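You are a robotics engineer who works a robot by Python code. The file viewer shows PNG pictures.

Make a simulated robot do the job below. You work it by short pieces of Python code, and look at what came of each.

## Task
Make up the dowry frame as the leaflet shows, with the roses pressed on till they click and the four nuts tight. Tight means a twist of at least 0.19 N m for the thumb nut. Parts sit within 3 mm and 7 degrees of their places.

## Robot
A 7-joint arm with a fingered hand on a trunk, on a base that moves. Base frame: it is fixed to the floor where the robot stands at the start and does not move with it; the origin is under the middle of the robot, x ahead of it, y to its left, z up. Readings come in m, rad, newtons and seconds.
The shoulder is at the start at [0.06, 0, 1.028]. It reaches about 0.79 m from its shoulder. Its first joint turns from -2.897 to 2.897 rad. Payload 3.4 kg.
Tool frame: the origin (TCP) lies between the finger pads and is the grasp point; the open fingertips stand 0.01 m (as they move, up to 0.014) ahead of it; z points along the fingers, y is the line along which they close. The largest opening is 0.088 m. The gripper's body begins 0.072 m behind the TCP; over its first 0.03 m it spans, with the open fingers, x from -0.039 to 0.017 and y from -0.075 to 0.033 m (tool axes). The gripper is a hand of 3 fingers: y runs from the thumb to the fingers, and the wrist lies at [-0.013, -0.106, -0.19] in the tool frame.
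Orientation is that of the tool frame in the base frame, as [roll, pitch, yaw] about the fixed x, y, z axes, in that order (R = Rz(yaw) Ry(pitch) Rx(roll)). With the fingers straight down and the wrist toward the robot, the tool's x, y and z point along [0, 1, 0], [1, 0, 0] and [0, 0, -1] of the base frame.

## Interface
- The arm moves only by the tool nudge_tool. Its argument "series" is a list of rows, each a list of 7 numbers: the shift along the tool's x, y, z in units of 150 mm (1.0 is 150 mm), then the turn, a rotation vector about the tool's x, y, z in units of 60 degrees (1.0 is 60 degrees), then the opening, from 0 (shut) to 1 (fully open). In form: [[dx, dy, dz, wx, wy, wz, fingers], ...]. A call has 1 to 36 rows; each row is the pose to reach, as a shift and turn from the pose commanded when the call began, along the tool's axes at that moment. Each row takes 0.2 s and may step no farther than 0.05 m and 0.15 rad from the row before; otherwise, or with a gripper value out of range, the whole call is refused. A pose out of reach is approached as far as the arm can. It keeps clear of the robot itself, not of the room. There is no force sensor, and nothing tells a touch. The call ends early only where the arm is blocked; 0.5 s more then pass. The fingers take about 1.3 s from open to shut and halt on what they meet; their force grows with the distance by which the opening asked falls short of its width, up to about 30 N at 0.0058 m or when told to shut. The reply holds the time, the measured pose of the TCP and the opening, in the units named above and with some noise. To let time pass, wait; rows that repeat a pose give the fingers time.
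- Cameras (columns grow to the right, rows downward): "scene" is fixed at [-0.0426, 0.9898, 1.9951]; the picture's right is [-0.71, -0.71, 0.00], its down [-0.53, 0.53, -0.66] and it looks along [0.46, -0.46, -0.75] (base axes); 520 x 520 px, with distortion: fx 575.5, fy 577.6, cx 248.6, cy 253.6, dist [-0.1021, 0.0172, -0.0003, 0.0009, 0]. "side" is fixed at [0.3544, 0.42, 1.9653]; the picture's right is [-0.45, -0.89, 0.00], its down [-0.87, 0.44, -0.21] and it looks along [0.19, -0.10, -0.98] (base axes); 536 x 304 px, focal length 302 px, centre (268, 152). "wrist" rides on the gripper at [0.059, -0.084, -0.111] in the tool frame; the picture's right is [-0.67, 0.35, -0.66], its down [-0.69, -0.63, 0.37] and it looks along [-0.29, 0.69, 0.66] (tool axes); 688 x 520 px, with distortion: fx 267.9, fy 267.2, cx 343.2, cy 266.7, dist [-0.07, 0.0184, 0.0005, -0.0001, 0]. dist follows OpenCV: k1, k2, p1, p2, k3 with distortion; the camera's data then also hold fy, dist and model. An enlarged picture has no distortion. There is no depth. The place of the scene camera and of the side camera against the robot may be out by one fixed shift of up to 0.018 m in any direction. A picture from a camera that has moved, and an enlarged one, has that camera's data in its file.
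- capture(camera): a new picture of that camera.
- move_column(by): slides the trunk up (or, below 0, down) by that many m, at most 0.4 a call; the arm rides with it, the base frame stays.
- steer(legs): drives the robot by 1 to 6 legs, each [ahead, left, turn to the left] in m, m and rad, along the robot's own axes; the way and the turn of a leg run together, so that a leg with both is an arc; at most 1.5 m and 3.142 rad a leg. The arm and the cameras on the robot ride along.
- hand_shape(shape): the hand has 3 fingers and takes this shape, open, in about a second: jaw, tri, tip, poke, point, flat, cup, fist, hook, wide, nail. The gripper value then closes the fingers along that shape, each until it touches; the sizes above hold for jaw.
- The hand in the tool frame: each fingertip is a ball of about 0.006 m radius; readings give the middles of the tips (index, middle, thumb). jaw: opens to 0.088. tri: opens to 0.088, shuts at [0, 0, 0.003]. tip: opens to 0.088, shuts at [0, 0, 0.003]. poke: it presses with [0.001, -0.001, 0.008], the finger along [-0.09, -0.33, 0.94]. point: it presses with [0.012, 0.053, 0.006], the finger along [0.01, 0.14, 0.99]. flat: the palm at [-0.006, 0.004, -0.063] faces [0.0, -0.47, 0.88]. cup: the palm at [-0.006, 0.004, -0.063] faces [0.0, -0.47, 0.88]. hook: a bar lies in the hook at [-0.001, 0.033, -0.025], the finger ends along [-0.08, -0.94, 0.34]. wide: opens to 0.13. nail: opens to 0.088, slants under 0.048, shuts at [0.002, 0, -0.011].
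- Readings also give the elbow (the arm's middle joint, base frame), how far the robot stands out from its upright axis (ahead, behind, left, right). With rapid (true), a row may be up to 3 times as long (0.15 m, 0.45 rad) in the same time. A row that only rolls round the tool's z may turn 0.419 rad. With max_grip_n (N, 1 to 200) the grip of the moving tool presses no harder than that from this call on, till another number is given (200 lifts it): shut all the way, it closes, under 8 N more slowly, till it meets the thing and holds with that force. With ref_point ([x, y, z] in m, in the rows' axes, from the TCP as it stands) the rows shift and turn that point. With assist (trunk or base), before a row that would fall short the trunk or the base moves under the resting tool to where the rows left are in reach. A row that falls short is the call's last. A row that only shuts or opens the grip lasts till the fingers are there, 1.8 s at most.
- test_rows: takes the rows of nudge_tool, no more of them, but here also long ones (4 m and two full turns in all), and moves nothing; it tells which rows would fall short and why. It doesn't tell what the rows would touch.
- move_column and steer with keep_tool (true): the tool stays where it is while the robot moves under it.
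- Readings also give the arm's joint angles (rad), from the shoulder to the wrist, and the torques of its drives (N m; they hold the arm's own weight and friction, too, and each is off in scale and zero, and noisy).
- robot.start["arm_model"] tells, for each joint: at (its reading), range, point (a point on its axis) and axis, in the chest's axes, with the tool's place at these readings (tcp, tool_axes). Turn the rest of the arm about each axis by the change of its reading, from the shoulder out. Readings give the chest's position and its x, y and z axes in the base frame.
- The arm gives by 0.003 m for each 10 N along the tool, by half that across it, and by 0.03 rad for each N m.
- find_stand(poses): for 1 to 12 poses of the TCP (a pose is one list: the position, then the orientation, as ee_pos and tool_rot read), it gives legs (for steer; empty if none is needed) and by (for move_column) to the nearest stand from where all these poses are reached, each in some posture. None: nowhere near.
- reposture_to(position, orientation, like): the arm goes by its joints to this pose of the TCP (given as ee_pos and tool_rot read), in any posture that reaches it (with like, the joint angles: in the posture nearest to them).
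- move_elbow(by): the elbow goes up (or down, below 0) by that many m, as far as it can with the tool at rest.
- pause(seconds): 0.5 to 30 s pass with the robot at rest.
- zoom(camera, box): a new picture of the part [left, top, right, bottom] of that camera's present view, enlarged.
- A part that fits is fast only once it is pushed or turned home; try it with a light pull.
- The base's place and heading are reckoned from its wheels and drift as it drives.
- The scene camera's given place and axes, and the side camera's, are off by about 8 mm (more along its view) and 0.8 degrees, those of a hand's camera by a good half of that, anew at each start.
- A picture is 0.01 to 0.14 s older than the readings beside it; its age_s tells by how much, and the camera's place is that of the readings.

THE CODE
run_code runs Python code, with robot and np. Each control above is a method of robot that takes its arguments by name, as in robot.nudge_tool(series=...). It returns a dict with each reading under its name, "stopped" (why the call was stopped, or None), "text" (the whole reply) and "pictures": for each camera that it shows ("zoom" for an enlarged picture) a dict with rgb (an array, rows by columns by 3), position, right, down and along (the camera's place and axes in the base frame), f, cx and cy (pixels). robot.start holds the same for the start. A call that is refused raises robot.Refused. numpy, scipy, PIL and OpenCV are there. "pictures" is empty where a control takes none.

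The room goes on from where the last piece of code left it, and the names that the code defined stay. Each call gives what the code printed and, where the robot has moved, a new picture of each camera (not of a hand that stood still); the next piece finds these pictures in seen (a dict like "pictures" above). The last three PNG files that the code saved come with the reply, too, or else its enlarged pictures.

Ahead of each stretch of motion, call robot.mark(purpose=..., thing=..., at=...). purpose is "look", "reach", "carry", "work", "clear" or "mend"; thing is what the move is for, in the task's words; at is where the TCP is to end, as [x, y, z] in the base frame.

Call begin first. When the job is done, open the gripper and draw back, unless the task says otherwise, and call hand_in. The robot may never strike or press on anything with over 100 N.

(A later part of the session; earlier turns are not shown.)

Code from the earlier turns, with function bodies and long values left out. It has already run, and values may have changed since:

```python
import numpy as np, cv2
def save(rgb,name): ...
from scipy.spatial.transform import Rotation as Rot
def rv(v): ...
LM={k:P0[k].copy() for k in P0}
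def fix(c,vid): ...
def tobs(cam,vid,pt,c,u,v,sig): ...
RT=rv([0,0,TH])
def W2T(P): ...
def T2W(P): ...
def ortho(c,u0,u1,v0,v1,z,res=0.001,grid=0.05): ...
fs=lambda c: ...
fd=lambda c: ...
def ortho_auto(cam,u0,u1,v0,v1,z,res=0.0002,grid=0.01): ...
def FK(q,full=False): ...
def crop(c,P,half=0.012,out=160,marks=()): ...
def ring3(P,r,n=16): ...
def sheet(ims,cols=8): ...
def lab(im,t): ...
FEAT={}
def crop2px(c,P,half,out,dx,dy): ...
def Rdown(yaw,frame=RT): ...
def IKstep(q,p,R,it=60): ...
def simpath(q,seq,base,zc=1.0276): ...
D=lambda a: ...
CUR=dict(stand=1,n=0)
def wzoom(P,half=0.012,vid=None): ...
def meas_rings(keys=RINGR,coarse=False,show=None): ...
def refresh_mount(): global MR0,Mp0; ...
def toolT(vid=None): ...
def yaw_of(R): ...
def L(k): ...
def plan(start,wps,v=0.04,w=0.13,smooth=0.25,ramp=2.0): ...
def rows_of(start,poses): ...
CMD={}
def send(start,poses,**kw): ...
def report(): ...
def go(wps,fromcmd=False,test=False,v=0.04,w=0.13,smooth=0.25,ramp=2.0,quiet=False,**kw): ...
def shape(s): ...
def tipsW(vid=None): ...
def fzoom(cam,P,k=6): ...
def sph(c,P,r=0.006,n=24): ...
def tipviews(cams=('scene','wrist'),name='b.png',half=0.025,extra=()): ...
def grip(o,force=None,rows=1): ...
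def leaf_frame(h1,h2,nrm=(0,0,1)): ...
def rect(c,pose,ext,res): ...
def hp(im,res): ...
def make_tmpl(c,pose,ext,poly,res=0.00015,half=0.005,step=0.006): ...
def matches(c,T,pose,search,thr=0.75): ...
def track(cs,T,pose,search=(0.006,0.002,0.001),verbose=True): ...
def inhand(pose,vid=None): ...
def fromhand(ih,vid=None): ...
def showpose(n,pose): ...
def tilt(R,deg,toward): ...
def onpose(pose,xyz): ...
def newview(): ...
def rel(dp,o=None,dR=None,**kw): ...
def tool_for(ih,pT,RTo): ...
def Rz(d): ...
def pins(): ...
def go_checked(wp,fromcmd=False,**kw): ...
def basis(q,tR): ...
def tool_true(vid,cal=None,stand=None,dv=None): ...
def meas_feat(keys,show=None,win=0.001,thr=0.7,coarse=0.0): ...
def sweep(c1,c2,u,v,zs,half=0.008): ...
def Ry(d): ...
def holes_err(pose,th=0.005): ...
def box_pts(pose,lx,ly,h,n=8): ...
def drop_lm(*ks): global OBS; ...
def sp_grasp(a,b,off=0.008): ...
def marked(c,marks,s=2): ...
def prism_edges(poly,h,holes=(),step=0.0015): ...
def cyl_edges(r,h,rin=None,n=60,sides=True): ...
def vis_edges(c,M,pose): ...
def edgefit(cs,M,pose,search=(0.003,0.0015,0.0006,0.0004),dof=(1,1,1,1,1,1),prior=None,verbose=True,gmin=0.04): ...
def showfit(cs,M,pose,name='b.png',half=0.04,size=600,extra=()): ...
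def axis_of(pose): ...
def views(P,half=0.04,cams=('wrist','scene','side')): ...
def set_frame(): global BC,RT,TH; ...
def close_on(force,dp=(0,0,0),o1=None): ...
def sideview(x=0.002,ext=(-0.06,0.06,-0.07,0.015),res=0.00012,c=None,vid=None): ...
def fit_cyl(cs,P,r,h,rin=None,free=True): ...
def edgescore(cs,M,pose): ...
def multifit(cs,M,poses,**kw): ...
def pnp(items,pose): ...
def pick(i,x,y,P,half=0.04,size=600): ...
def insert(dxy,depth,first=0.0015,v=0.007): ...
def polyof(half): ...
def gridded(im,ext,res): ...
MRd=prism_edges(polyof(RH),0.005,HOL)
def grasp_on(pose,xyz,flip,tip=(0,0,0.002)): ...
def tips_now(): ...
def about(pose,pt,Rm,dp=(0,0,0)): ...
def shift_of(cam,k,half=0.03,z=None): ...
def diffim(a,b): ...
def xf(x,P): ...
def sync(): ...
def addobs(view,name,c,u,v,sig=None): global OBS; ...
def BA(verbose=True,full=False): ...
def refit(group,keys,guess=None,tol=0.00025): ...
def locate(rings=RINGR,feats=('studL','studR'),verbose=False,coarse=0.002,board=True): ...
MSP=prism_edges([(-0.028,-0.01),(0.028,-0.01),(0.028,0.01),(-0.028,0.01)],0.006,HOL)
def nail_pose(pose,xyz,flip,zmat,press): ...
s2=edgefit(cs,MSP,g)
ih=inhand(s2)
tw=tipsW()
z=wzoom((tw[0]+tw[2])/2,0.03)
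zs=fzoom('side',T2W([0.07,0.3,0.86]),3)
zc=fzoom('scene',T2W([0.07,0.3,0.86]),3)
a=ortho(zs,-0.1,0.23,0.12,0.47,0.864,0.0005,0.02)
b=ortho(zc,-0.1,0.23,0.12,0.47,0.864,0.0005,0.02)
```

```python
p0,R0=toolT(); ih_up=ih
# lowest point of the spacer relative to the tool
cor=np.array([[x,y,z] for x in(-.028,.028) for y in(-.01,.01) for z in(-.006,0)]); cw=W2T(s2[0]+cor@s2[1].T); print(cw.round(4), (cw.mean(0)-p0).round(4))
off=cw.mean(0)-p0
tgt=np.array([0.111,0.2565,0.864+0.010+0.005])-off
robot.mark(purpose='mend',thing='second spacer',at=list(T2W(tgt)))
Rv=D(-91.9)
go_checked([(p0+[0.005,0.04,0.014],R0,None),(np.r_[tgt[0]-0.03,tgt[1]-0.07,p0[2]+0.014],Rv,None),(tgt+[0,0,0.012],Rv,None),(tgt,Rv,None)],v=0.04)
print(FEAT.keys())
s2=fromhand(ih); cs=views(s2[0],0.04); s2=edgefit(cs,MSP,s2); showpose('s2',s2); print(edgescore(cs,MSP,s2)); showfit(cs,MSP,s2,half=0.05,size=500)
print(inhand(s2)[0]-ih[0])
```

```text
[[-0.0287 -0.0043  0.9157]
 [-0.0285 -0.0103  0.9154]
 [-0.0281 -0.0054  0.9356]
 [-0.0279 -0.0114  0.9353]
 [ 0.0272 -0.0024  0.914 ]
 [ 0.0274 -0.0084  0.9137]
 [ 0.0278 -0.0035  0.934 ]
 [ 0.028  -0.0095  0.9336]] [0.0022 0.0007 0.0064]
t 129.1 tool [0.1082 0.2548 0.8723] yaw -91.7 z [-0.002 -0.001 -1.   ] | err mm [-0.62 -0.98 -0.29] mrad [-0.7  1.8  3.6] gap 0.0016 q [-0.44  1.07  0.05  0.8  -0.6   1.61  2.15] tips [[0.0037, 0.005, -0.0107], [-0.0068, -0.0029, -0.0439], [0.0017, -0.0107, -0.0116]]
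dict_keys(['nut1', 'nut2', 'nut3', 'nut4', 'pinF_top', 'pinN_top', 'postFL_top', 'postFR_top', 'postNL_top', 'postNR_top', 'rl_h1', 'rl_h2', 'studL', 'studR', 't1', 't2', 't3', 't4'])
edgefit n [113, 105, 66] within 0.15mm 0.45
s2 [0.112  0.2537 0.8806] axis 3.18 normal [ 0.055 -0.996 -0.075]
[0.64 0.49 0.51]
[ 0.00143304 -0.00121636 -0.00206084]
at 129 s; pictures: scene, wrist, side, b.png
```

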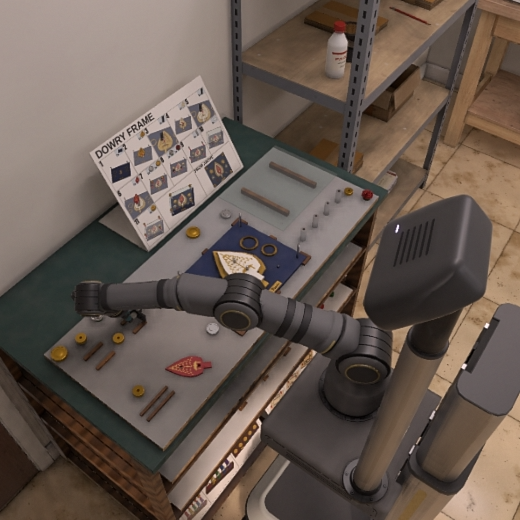

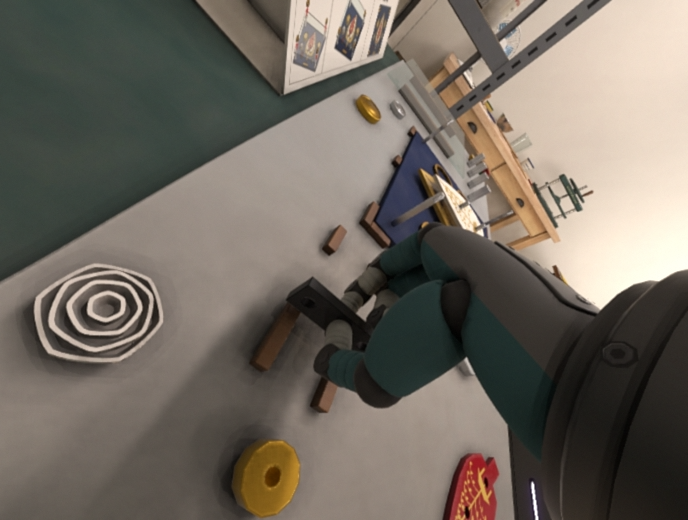

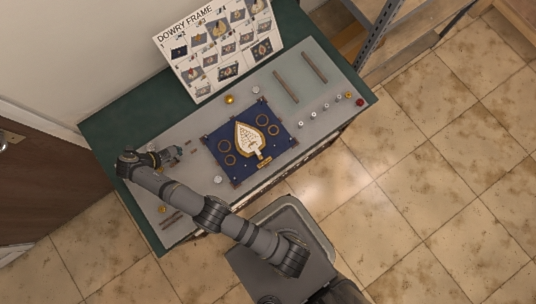

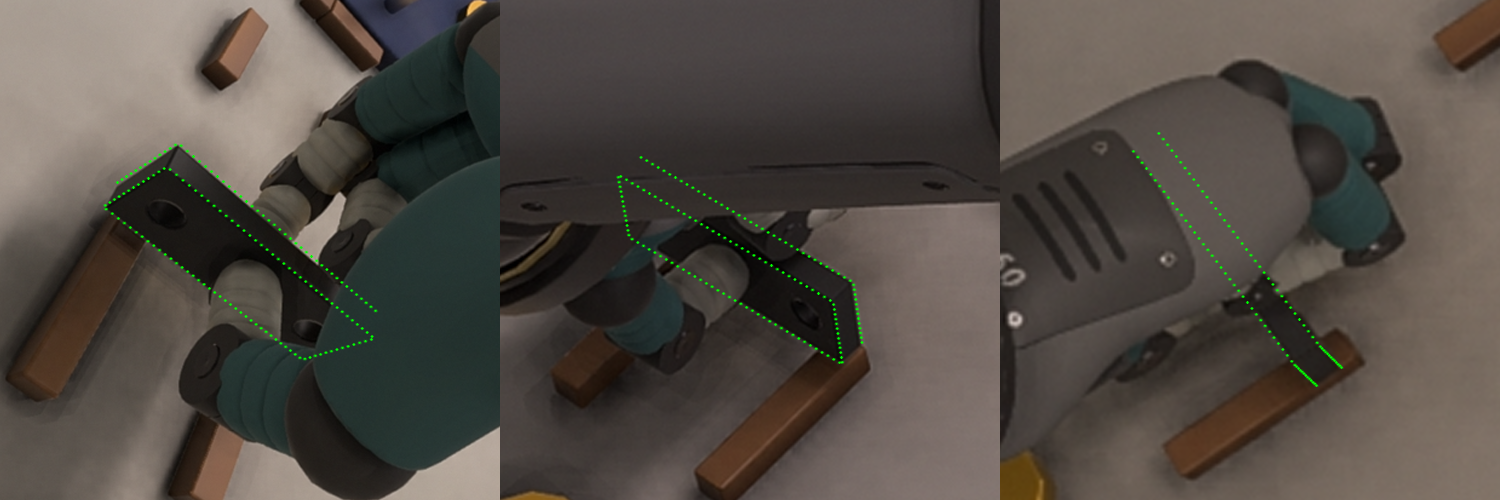

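```python
MST=prism_edges([[-.004,-.0205],[.004,-.0205],[.004,.0205],[-.004,.0205]],0.008)
sts=[]
for u in(0.089,0.129):
    g=(T2W([u,0.2705,0.864]),RT); c3=views(g[0],0.04); f_=edgefit(c3[1:] if u<0.1 else c3,MST,g,search=(0.002,0.001,0.0005),dof=(1,1,1,0,0,1)); showpose('stick',f_); sts.append((c3,f_))
showfit(sts[0][0],MST,sts[0][1],half=0.04,size=500)
sw=edgefit(cs[:1],MSP,fromhand(ih),search=(0.001,0.0005,0.0003)); print('in-hand change',((inhand(sw)[0]-ih[0])*1000).round(2),Rot.from_matrix(inhand(sw)[1]@ih[1].T).as_rotvec().round(3))
cw=W2T(s2[0]+cor@s2[1].T); print(cw.round(4))
```

```text
edgefit n [92, 95] within 0.15mm 0.51
stick [0.0905 0.271  0.8634] axis 0.06 normal [0. 0. 1.]
edgefit n [84, 63, 23] within 0.15mm 0.41
stick [0.1296 0.2713 0.8641] axis -0.12 normal [0. 0. 1.]
edgefit n [124] within 0.15mm 0.79
in-hand change [-0.86  3.18  4.45] [ 0.074  0.023 -0.017]
[[0.0836 0.2588 0.871 ]
 [0.084  0.2529 0.8706]
 [0.0837 0.2573 0.891 ]
 [0.084  0.2514 0.8905]
 [0.1395 0.2619 0.8711]
 [0.1399 0.256  0.8706]
 [0.1396 0.2604 0.891 ]
 [0.1399 0.2545 0.8906]]
at 129 s; pictures: b.png
```

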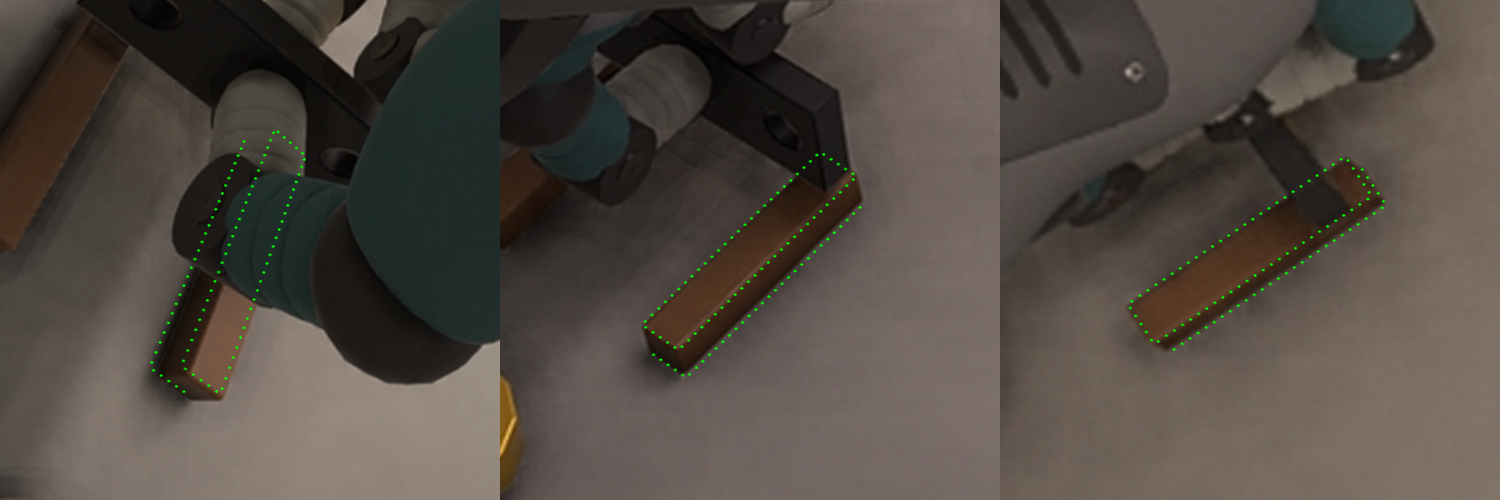

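```python
p=CMD['p']+[-0.001,0.0005,-0.0073]; R=D(-93.5)
go([(p,R,None)],fromcmd=True,v=0.006,quiet=True)
st=(CMD['p'],CMD['R'],0.0)
rows=[(p+[0,0.003,0.0005],R,0.16),(p+[0,0.007,0.002],R,0.25),(p+[0,0.0105,0.0025],R,0.25),(p+[0,0.0135,0.0025],R,0.25),(p+[0,0.0165,0.003],R,0.25),(p+[0,0.0178,0.006],R,0.25),(p+[0,0.017,0.016],R,0.25),(p+[0,0.015,0.028],R,0.25)]
send(st,rows); newview(); report()
g=(T2W([0.111,0.271,0.870]),RT); cs=views(g[0],0.05); showfit(cs,MSP,g,half=0.05,size=500)
```

```text
t 132.0 tool [0.1089 0.2725 0.8914] yaw -93.45 z [-0.001 -0.    -1.   ] | err mm [ 1.1   1.18 -1.92] mrad [-0.   0.9  0.9] gap 0.0215 q [-0.47  1.13  0.05  0.64 -0.59  1.72  2.13] tips [[0.0024, 0.0165, -0.0099], [-0.0066, -0.0029, -0.0397], [0.0022, -0.0186, -0.0107]]
at 132 s; pictures: scene, wrist, side, b.png
```

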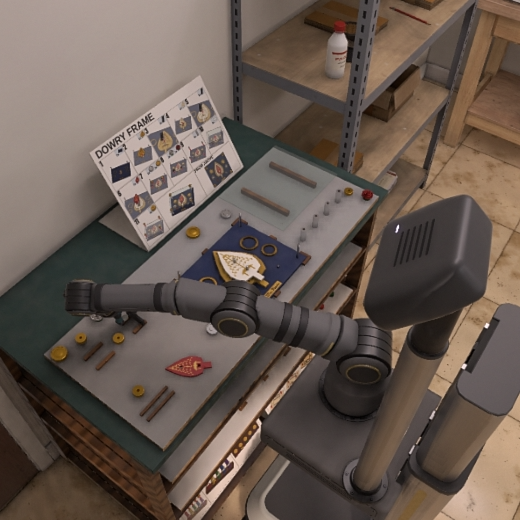

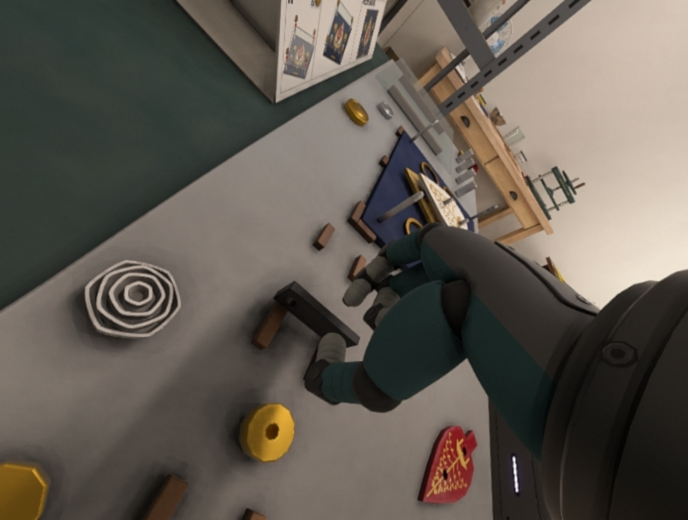

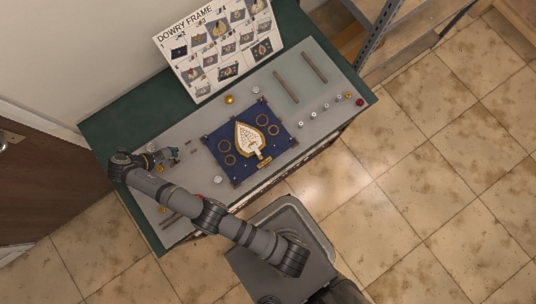

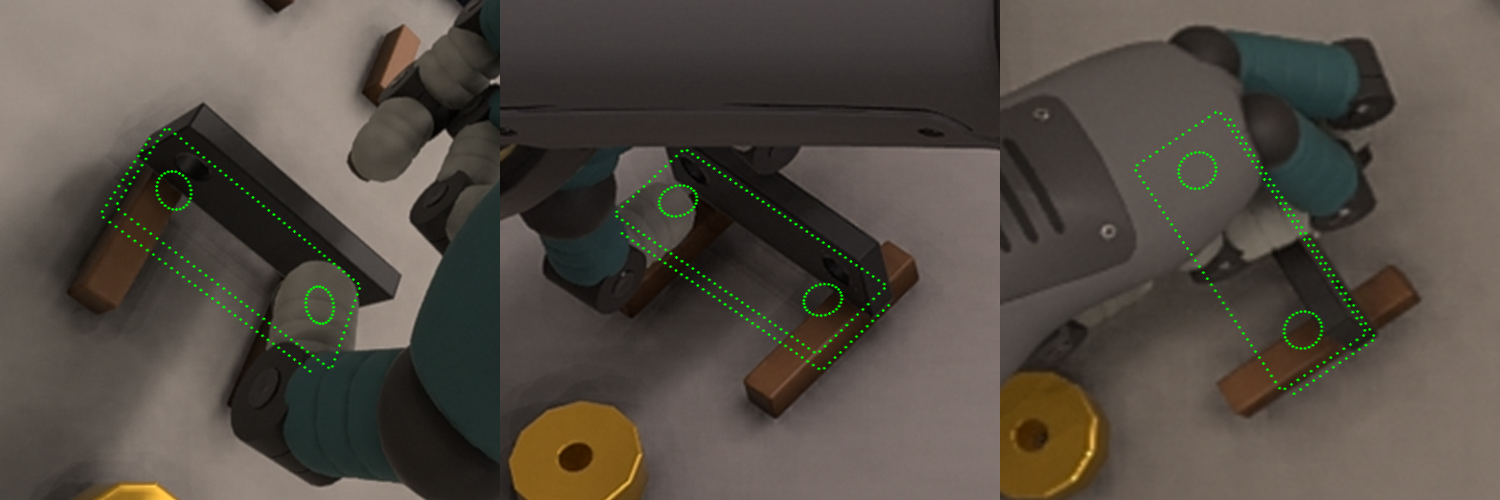

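```python
sh=[]; meas_feat(['nut2','nut1','postFL_top','rl_h1','rl_h2'],sh,win=0.0008,coarse=0.003); BA(); report()
Rup=RT@np.array([[1,0,0],[0,0,-1],[0,1,0.]])
cs=views(T2W([0.111,0.265,0.872]),0.05)
s2=multifit(cs,MSP,[(T2W([0.111,v,0.874]),Rup) for v in(0.258,0.261,0.264)]); showpose('s2',s2); showfit(cs,MSP,s2,half=0.05,size=500); save(sheet(sh),'a.png')
print(W2T(tipsW()).round(4)); print(W2T(s2[0]+cor@s2[1].T).round(4))
```

```text
chi2 obs 86.6 prior 147.7 n 263 mount [ 2.   3.7 -2.  -3.8 -1.1 -2.3]
dv [-0.21 -1.04  0.2  -0.21  0.82  3.36] n 4
  outlier w37 ringSL [ 0.13 -0.37]
t 132.0 tool [0.1086 0.2714 0.8917] yaw -93.18 z [-0.002 -0.    -1.   ] | err mm [ 0.81  0.12 -1.56] mrad [-0.4  2.1  5.5] gap 0.0215 q [-0.47  1.13  0.05  0.64 -0.59  1.72  2.13] tips [[0.0024, 0.0165, -0.0099], [-0.0066, -0.0029, -0.0397], [0.0022, -0.0186, -0.0107]]
scores [0.83 0.72 0.36] of [np.float64(1.91), np.float64(1.91), np.float64(0.9)]
s2 [0.111  0.2597 0.8739] axis -0.61 normal [-0.011 -1.     0.018]
[[0.1101 0.2548 0.9016]
 [0.1023 0.2747 0.9314]
 [0.1119 0.2899 0.9024]]
[[0.0831 0.2659 0.8638]
 [0.083  0.2599 0.8639]
 [0.0831 0.2662 0.8838]
 [0.0831 0.2602 0.8839]
 [0.1391 0.2653 0.8637]
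 [0.139  0.2593 0.8638]
 [0.1391 0.2656 0.8837]
 [0.1391 0.2596 0.8838]]
at 132 s; pictures: b.png, a.png
```

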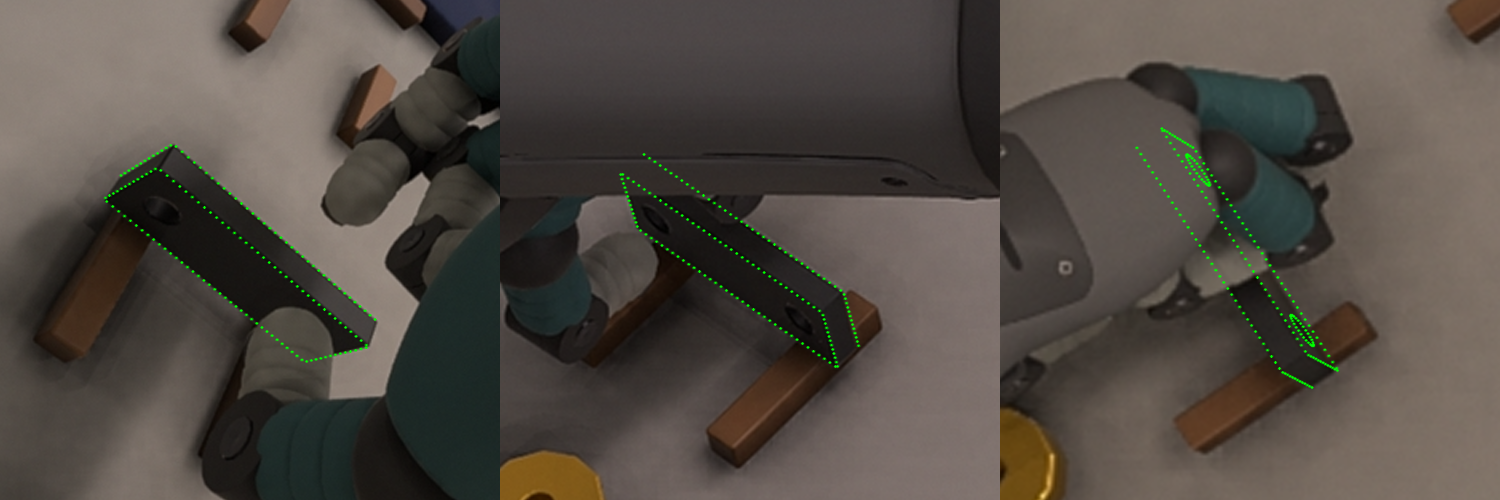

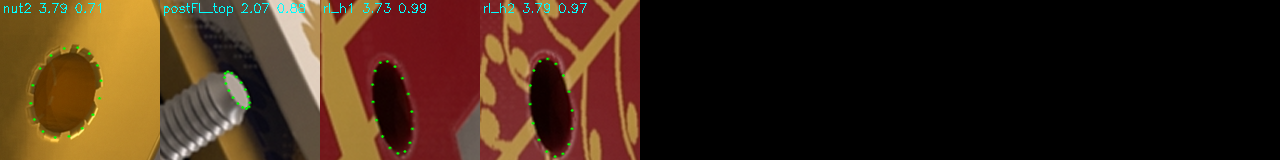

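```python
tw=W2T(tipsW()); pt,Rt=toolT(); offi=tw[0]-pt
a=np.array([0.111,0.2518,0.8778])-offi; R=CMD['R']
robot.mark(purpose='mend',thing='second spacer',at=list(T2W(a+[0,0.014,0.022])))
st=(pt,Rt,0.25)
rows=[(a+[0,0,0.016],R,.25),(a+[0,0,0.006],R,.25),(a+[0,0,0.0],R,.25),(a+[0,0.003,0.0005],R,.25),(a+[0,0.008,0.003],R,.25),(a+[0,0.013,0.0058],R,.25),(a+[0,0.0165,0.009],R,.25),(a+[0,0.016,0.018],R,.25),(a+[0,0.012,0.030],R,.25)]
send(st,rows); newview(); report()
g=(T2W([0.111,0.277,0.870]),RT); cs=views(g[0],0.05); showfit(cs,MSP,g,half=0.05,size=500)
```

```text
t 134.4 tool [0.1074 0.2802 0.8989] yaw -93.71 z [-0.    -0.003 -1.   ] | err mm [-2.14 -0.25  0.98] mrad [-3.3  0.  -3.6] gap 0.0215 q [-0.49  1.17  0.04  0.55 -0.58  1.78  2.12] tips [[0.0024, 0.0165, -0.0099], [-0.0066, -0.0029, -0.0397], [0.0022, -0.0186, -0.0107]]
at 134 s; pictures: scene, wrist, side, b.png
```

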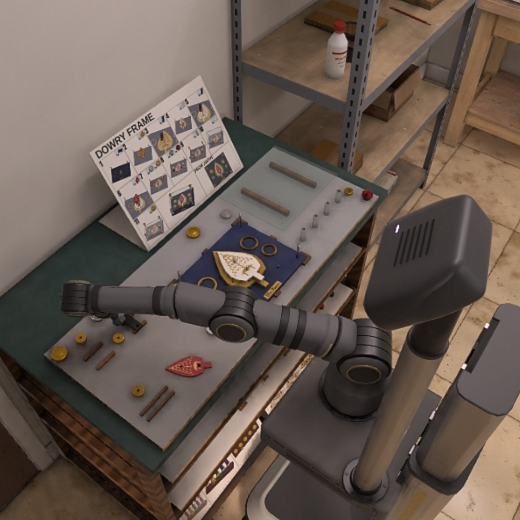

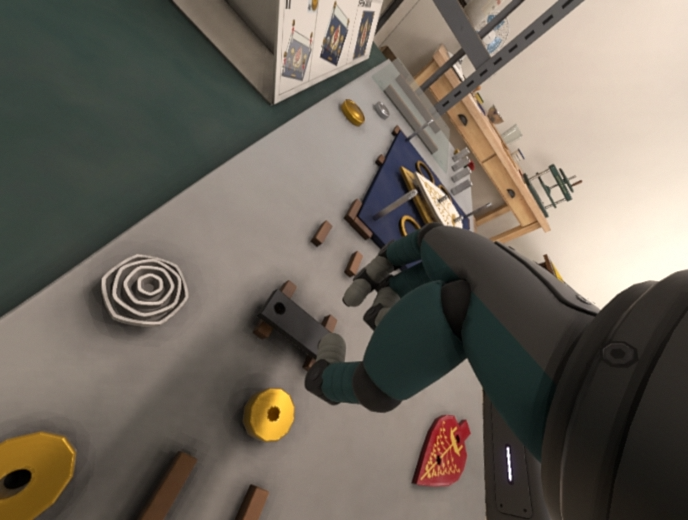

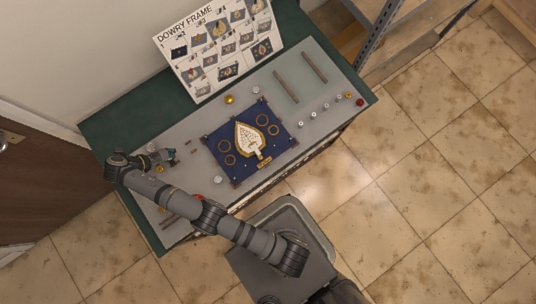

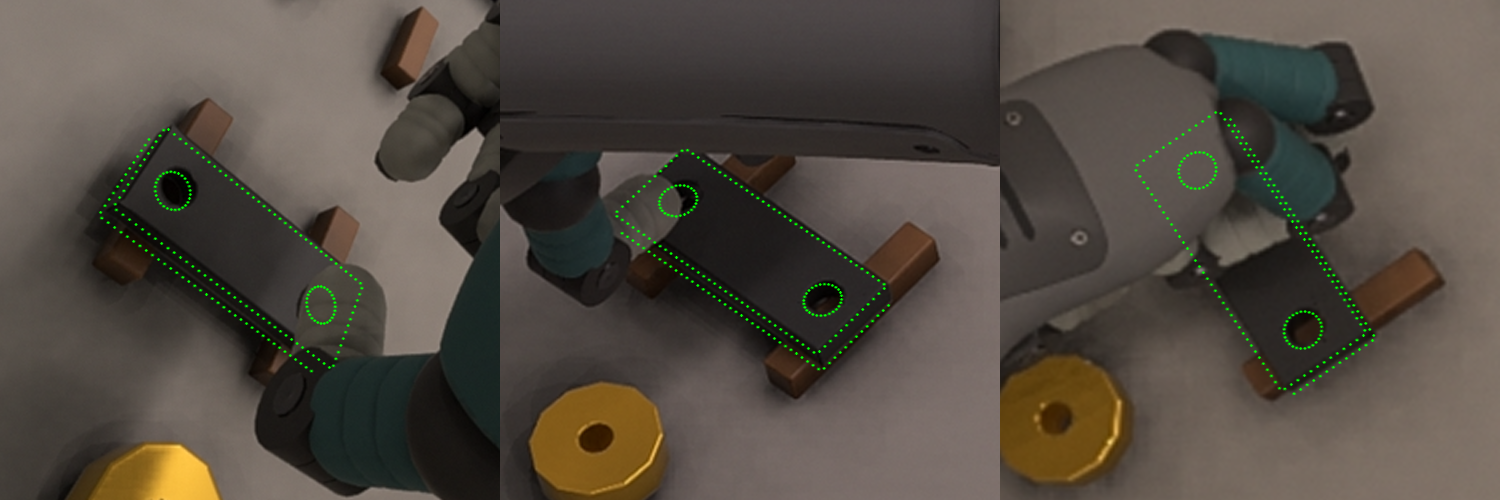

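```python
sh=[]; meas_feat(['nut2','nut1','postFL_top','rl_h1','rl_h2'],sh,win=0.0008,coarse=0.003); BA(); report()
cs=views(g[0],0.05); s2=edgefit(cs,MSP,g,dof=(1,1,1,0,0,1)); showpose('s2',s2)
pg,Rg=grasp_on(s2,[0.0005,0,-0.003],False,tip=(0,0,0.003)); print(pg,yaw_of(Rg))
robot.mark(purpose='reach',thing='second spacer',at=list(T2W(pg)))
shape('jaw'); newview()
go([(pg+[0,0,0.016],Rg,0.45),(pg+[0,0,0.002],Rg,0.36)],v=0.008,quiet=True)
sh=[]; meas_feat(['nut2','nut1','postFL_top','rl_h1','rl_h2'],sh,win=0.0008,coarse=0.002); BA(); report()
cs=views(s2[0],0.05); s2=edgefit(cs,MSP,s2,dof=(1,1,1,0,0,1)); showpose('s2',s2)
tw=tipsW(); print('tips in spacer frame mm',((tw-s2[0])@s2[1]*1000).round(2))
showfit(cs,MSP,s2,half=0.04,size=500,extra=[(sph(c,t),(255,0,0)) for t in tw for c in cs[:1]])
```

```text
chi2 obs 88.4 prior 150.9 n 266 mount [ 2.1  3.7 -2.1 -3.6 -1.1 -2.7]
dv [ 0.35 -0.18 -0.42  0.87  0.86  1.18] n 3
  outlier w37 ringSL [ 0.12 -0.35]
t 134.4 tool [0.1078 0.2799 0.8983] yaw -93.64 z [-0.001 -0.002 -1.   ] | err mm [-1.72 -0.48  0.38] mrad [-2.   1.1 -2.5] gap 0.0215 q [-0.49  1.17  0.04  0.55 -0.58  1.78  2.12] tips [[0.0024, 0.0165, -0.0099], [-0.0066, -0.0029, -0.0397], [0.0022, -0.0186, -0.0107]]
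edgefit n [159, 189, 133] within 0.15mm 0.4
s2 [0.111  0.2761 0.8704] axis -0.74 normal [0. 0. 1.]
[0.11151439 0.27606303 0.870414  ] -90.7414196390713
jaw 0.0809 [[0.0039, 0.0493, 0.0021], [-0.0088, 0.0442, 0.0036], [0.001, -0.0485, 0.002]]
chi2 obs 90.4 prior 158.2 n 269 mount [ 2.1  3.7 -2.1 -3.5 -1.4 -2.7]
dv [ 0.1   0.7   0.68 -0.5   2.12 -0.38] n 3
  outlier w37 ringSL [ 0.12 -0.34]
t 138.1 tool [0.112  0.2755 0.8728] yaw -91.02 z [-0.002  0.006 -1.   ] | err mm [ 0.53 -0.56  0.4 ] mrad [ 5.7  1.9 -4.8] gap 0.0309 q [-0.48  1.16  0.04  0.65 -0.58  1.67  2.12] tips [[0.0055, 0.0222, 0.0039], [-0.0093, 0.0222, 0.0027], [0.0, -0.0231, 0.0032]]
edgefit n [162, 178, 132] within 0.15mm 0.42
s2 [0.1113 0.2761 0.8703] axis -0.46 normal [0. 0. 1.]
tips in spacer frame mm [[  6.05 -22.85  -1.5 ]
 [ -8.75 -22.71  -0.27]
 [  0.99  22.5   -0.54]]
at 138 s; pictures: scene, wrist, side, b.png
```

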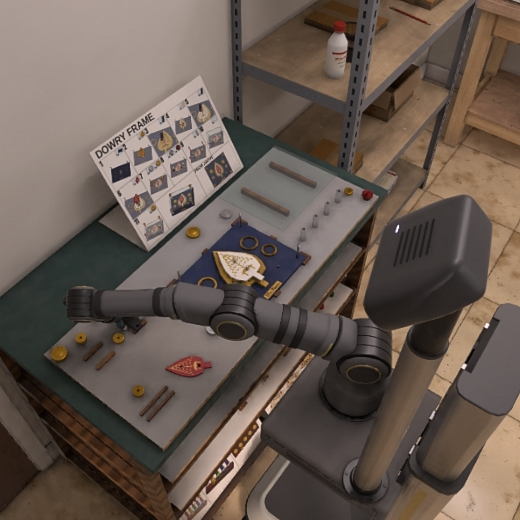

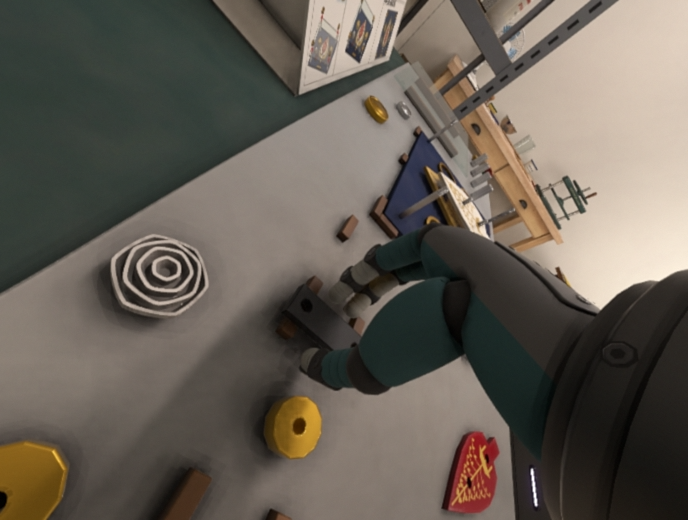

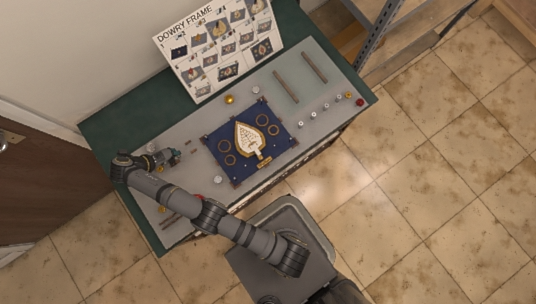

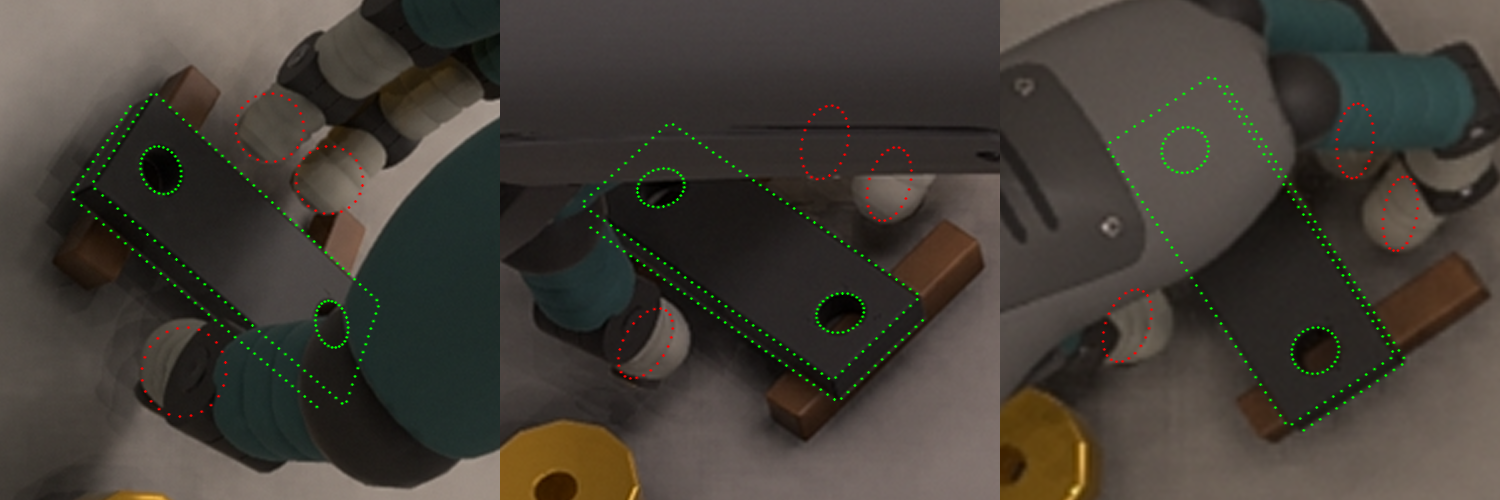

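```python
close_on(4,(0,0,-0.0027))
sh=[]; meas_feat(['nut2','nut1','postFL_top','rl_h1','rl_h2'],sh,win=0.0008,coarse=0.001); BA(); report()
cs=views(s2[0],0.05); s2=edgefit(cs,MSP,s2); showpose('s2',s2)
tw=tipsW(); print('tips in spacer frame mm',((tw-s2[0])@s2[1]*1000).round(2))
showfit(cs,MSP,s2,half=0.04,size=500); ih=inhand(s2)
```

```text
chi2 obs 92.8 prior 165.3 n 272 mount [ 2.2  3.7 -2.2 -3.5 -1.5 -3. ]
dv [ 1.1  -0.41 -0.01 -0.39  0.97  0.46] n 3
  outlier w37 ringSL [ 0.11 -0.33]
t 139.4 tool [0.1117 0.2751 0.8702] yaw -91.04 z [-0.001  0.004 -1.   ] | err mm [ 0.22 -1.    0.46] mrad [ 4.2  1.2 -5.2] gap 0.015 q [-0.48  1.16  0.04  0.66 -0.58  1.66  2.13] tips [[0.0055, 0.0137, 0.0042], [-0.0086, 0.015, 0.0028], [-0.0004, -0.0156, 0.0036]]
edgefit n [148, 149, 133] within 0.15mm 0.43
s2 [0.1109 0.2751 0.8705] axis 0.12 normal [ 0.003 -0.041  0.999]
tips in spacer frame mm [[  6.06 -13.99  -3.98]
 [ -8.07 -14.96  -2.58]
 [  0.75  15.42  -4.49]]
at 139 s; pictures: scene, wrist, side, b.png
```

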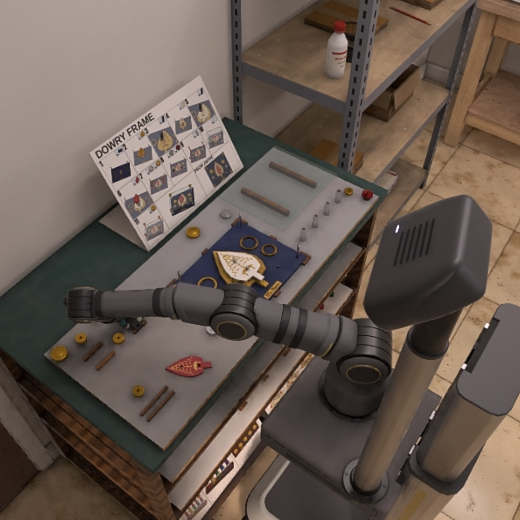

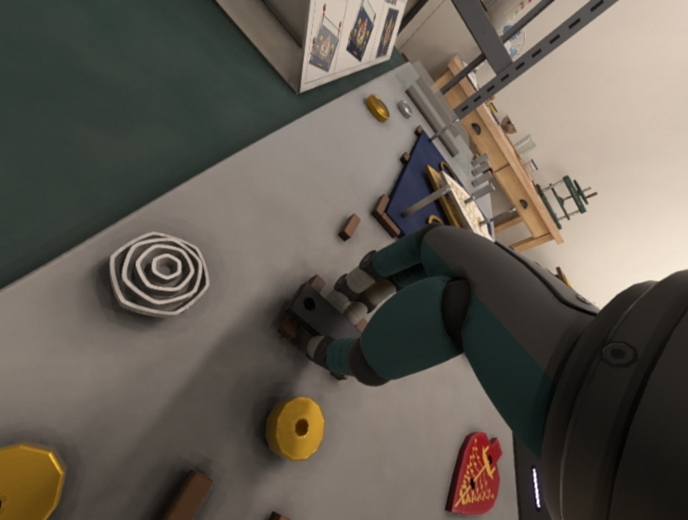

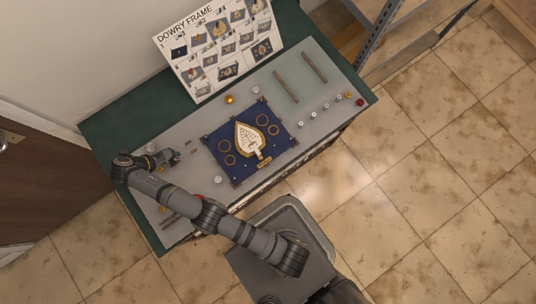

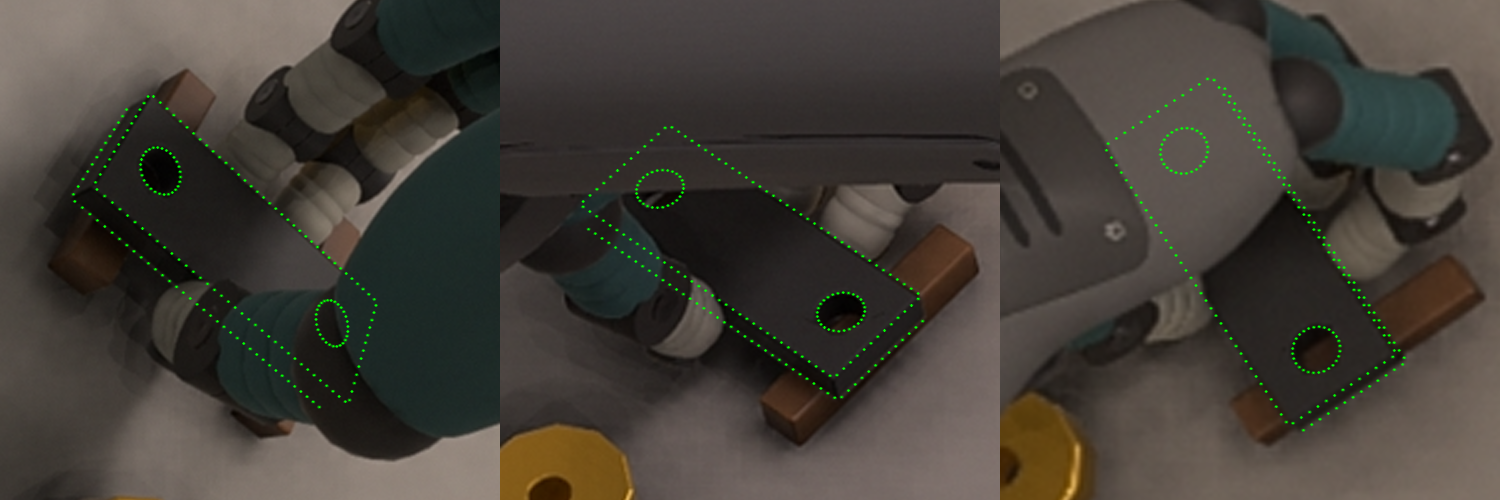

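```python
pc,ax=pins(); print(pc,ax)
ph,Rh=tool_for(ih,[pc[0],pc[1],pc[2]+0.003+0.006],Rz(ax) if False else rv([0,0,np.radians(ax)]))
print(ph,yaw_of(Rh),Rh[:,2])
robot.mark(purpose='carry',thing='second spacer',at=list(T2W(ph-[0,0,0.0115])))
p0=CMD['p']
go_checked([(p0+[-0.002,-0.002,0.02],CMD['R'],None),(np.r_[0.08,0.22,0.932],CMD['R'],None),(np.r_[0.015,0.05,0.932],Rh,None),(ph+[0,0,0.012],Rh,None),(ph,Rh,None)],fromcmd=True,v=0.04,quiet=True)
locate(); s2=fromhand(ih); cs=views(s2[0],0.04); s2=edgefit(cs,MSP,s2); showpose('s2',s2); holes_err(s2,0.006)
tw=tipsW(); print('tips in spacer frame mm',((tw-s2[0])@s2[1]*1000).round(2)); showfit(cs,MSP,s2,half=0.04,size=500)
```

```text
[-2.23681571e-03  4.31430793e-05  9.01054658e-01] -0.07721951156319408
[-1.41082782e-03  2.34011717e-06  9.09743986e-01] -91.23815787679548 [ 0.00192524 -0.03713603 -0.99930837]
t 142.0 tool [-2.000e-03  8.000e-04  9.081e-01] yaw -91.14 z [ 0.    -0.027 -1.   ] | err mm [-0.61  0.83 -1.64] mrad [10.   1.8  1.7] gap 0.0131 q [-0.09  0.35 -0.12  1.91 -0.76  1.04  2.02] tips [[0.0051, 0.0126, 0.0037], [-0.009, 0.0137, 0.0032], [-0.0004, -0.0156, 0.0036]]
edgefit n [142, 175, 144] within 0.15mm 0.43
s2 [-2.900e-03  7.000e-04  9.076e-01] axis -1.09 normal [ 0.051 -0.036  0.998]
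hole bottom - pin top, mm: near [-0.77  1.25  1.54] far [-1.09  0.55 -0.39]
tips in spacer frame mm [[  6.07 -12.65  -2.12]
 [ -8.04 -13.74  -2.29]
 [  0.64  15.49  -4.06]]
at 142 s; pictures: scene, wrist, side, a.png, b.png
```

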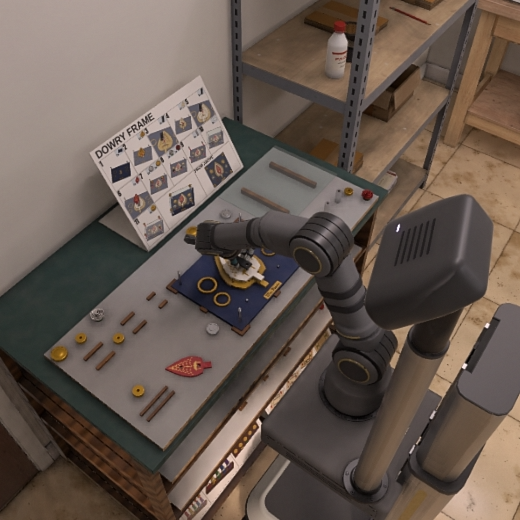

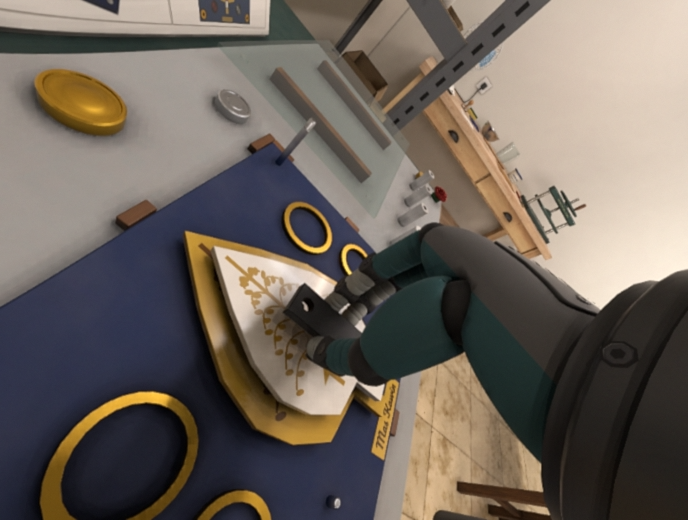

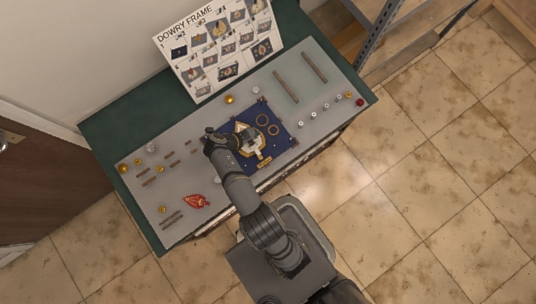

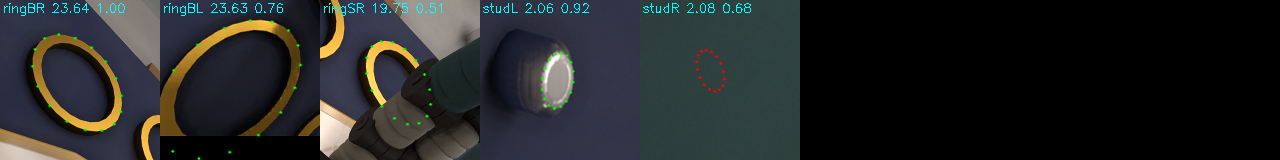

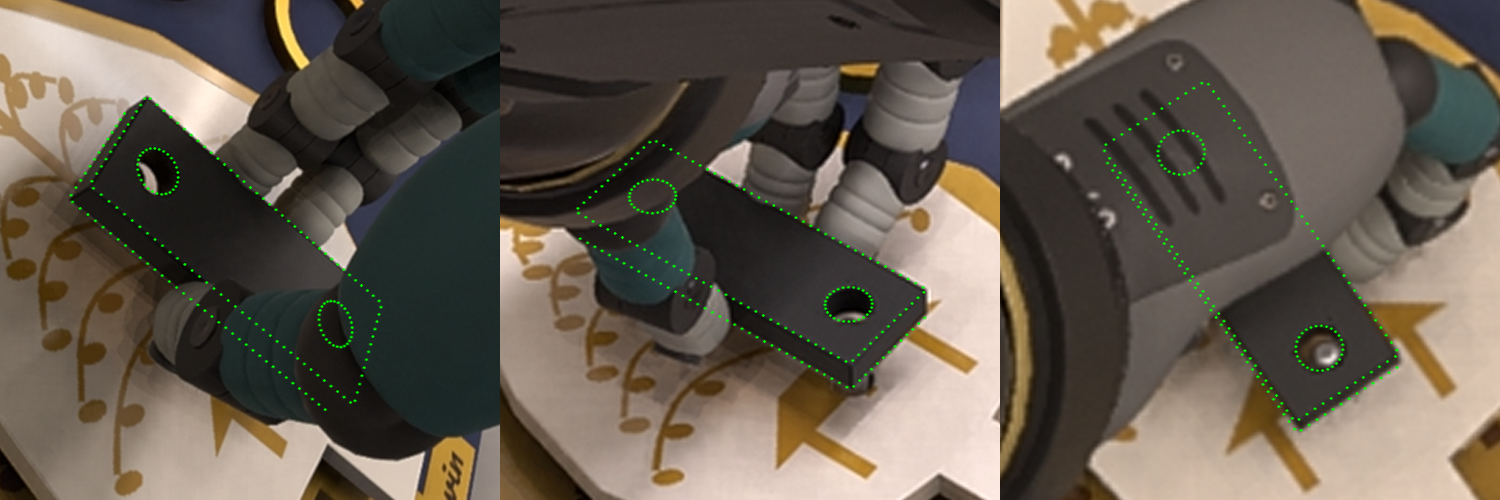

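```python
insert((0.0010,-0.0010),0.0098,first=0.001,v=0.005)
locate(); s2=fromhand(inhand(s2,CUR['vid']-1) if False else ih); cs=views(s2[0],0.04); s2=edgefit(cs,MSP,s2); showpose('s2',s2); holes_err(s2,0.006)
print(W2T(tipsW()).round(4)); showfit(cs,MSP,s2,half=0.04,size=500)
```

```text
t 143.3 tool [-8.000e-04 -2.000e-04  8.996e-01] yaw -91.13 z [ 0.001 -0.027 -1.   ] | err mm [-0.39  0.85 -0.36] mrad [9.8 0.9 1.8] gap 0.013 q [-0.1   0.37 -0.12  1.91 -0.77  1.02  2.03] tips [[0.0051, 0.0126, 0.0037], [-0.009, 0.0137, 0.0032], [-0.0004, -0.0156, 0.0036]]
edgefit n [144, 173, 158] within 0.15mm 0.43
s2 [-1.600e-03 -4.000e-04  8.988e-01] axis -1.24 normal [ 0.052 -0.032  0.998]
hole bottom - pin top, mm: near [ 0.46  0.13 -7.27] far [ 0.13 -0.67 -9.26]
[[ 0.0041 -0.0129  0.8962]
 [-0.0101 -0.0138  0.8967]
 [-0.0009  0.0153  0.8956]]
at 143 s; pictures: scene, wrist, side, a.png, b.png
```

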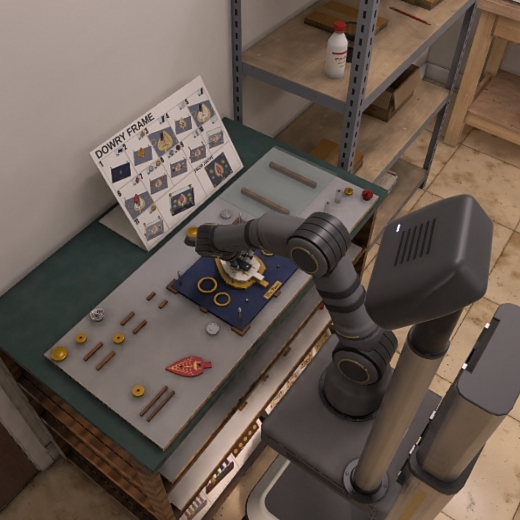

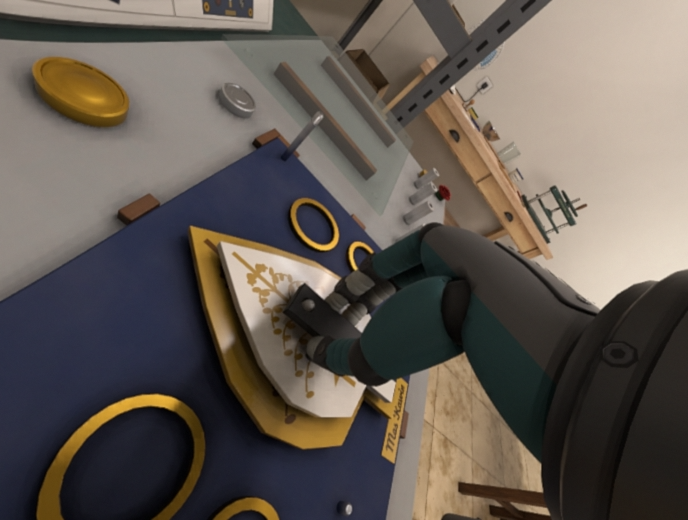

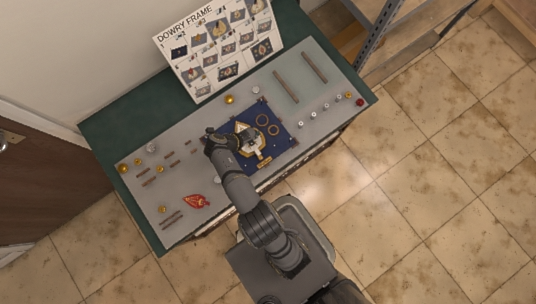

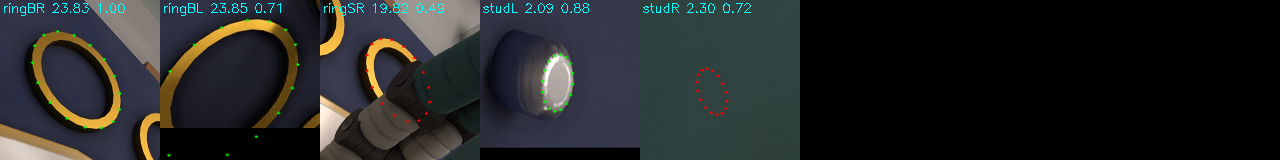

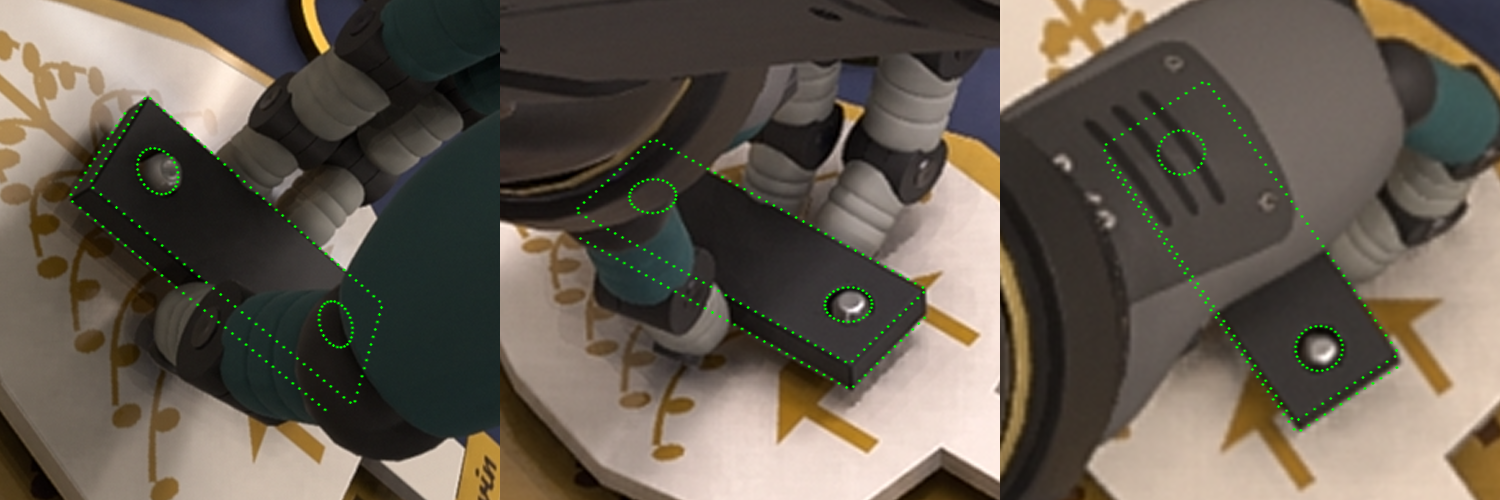

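```python
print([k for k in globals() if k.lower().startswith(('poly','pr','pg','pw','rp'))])
P=MRd[0]; top=P[(np.abs(P[:,2])<1e-6)&(np.abs(MRd[2][:,2])<0.5)]; T_=MRd[1][(np.abs(P[:,2])<1e-6)&(np.abs(MRd[2][:,2])<0.5)]
ch=[0]+[i for i in range(1,len(top)) if np.abs(T_[i]-T_[i-1]).max()>1e-6]; print((top[ch][:,:2]*1000).round(1).tolist()); print(np.degrees(np.arctan2(T_[ch][:,1],T_[ch][:,0])).round(0))
h1,h2=LM['rl_h1'],LM['rl_h2']; a_=np.arctan2(h2[1]-h1[1],h2[0]-h1[0]); rp=((h1+h2)/2,rv([0,0,a_]))
cs=[fzoom('scene',rp[0]),fzoom('side',rp[0])]; rp=edgefit(cs,MRd,rp,dof=(1,1,1,0,0,1)); showpose('red',rp); showfit(cs,MRd,rp,half=0.07,size=700)
save(ortho(fzoom('scene',T2W([-0.07,0.28,0.86]),3),-0.2,0.06,0.12,0.47,0.858,0.0004,0.02),'a.png')
```

```text
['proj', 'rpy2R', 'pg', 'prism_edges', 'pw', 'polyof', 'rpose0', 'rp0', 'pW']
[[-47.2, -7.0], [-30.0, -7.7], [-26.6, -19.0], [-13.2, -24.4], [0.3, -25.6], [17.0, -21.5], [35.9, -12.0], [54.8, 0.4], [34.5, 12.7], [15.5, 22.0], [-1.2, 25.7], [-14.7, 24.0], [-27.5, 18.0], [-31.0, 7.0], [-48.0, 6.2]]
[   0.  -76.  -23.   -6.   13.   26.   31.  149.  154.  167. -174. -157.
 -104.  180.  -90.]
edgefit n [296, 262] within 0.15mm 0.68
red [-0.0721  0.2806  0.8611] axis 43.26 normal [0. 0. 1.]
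at 143 s; pictures: b.png, a.png
```

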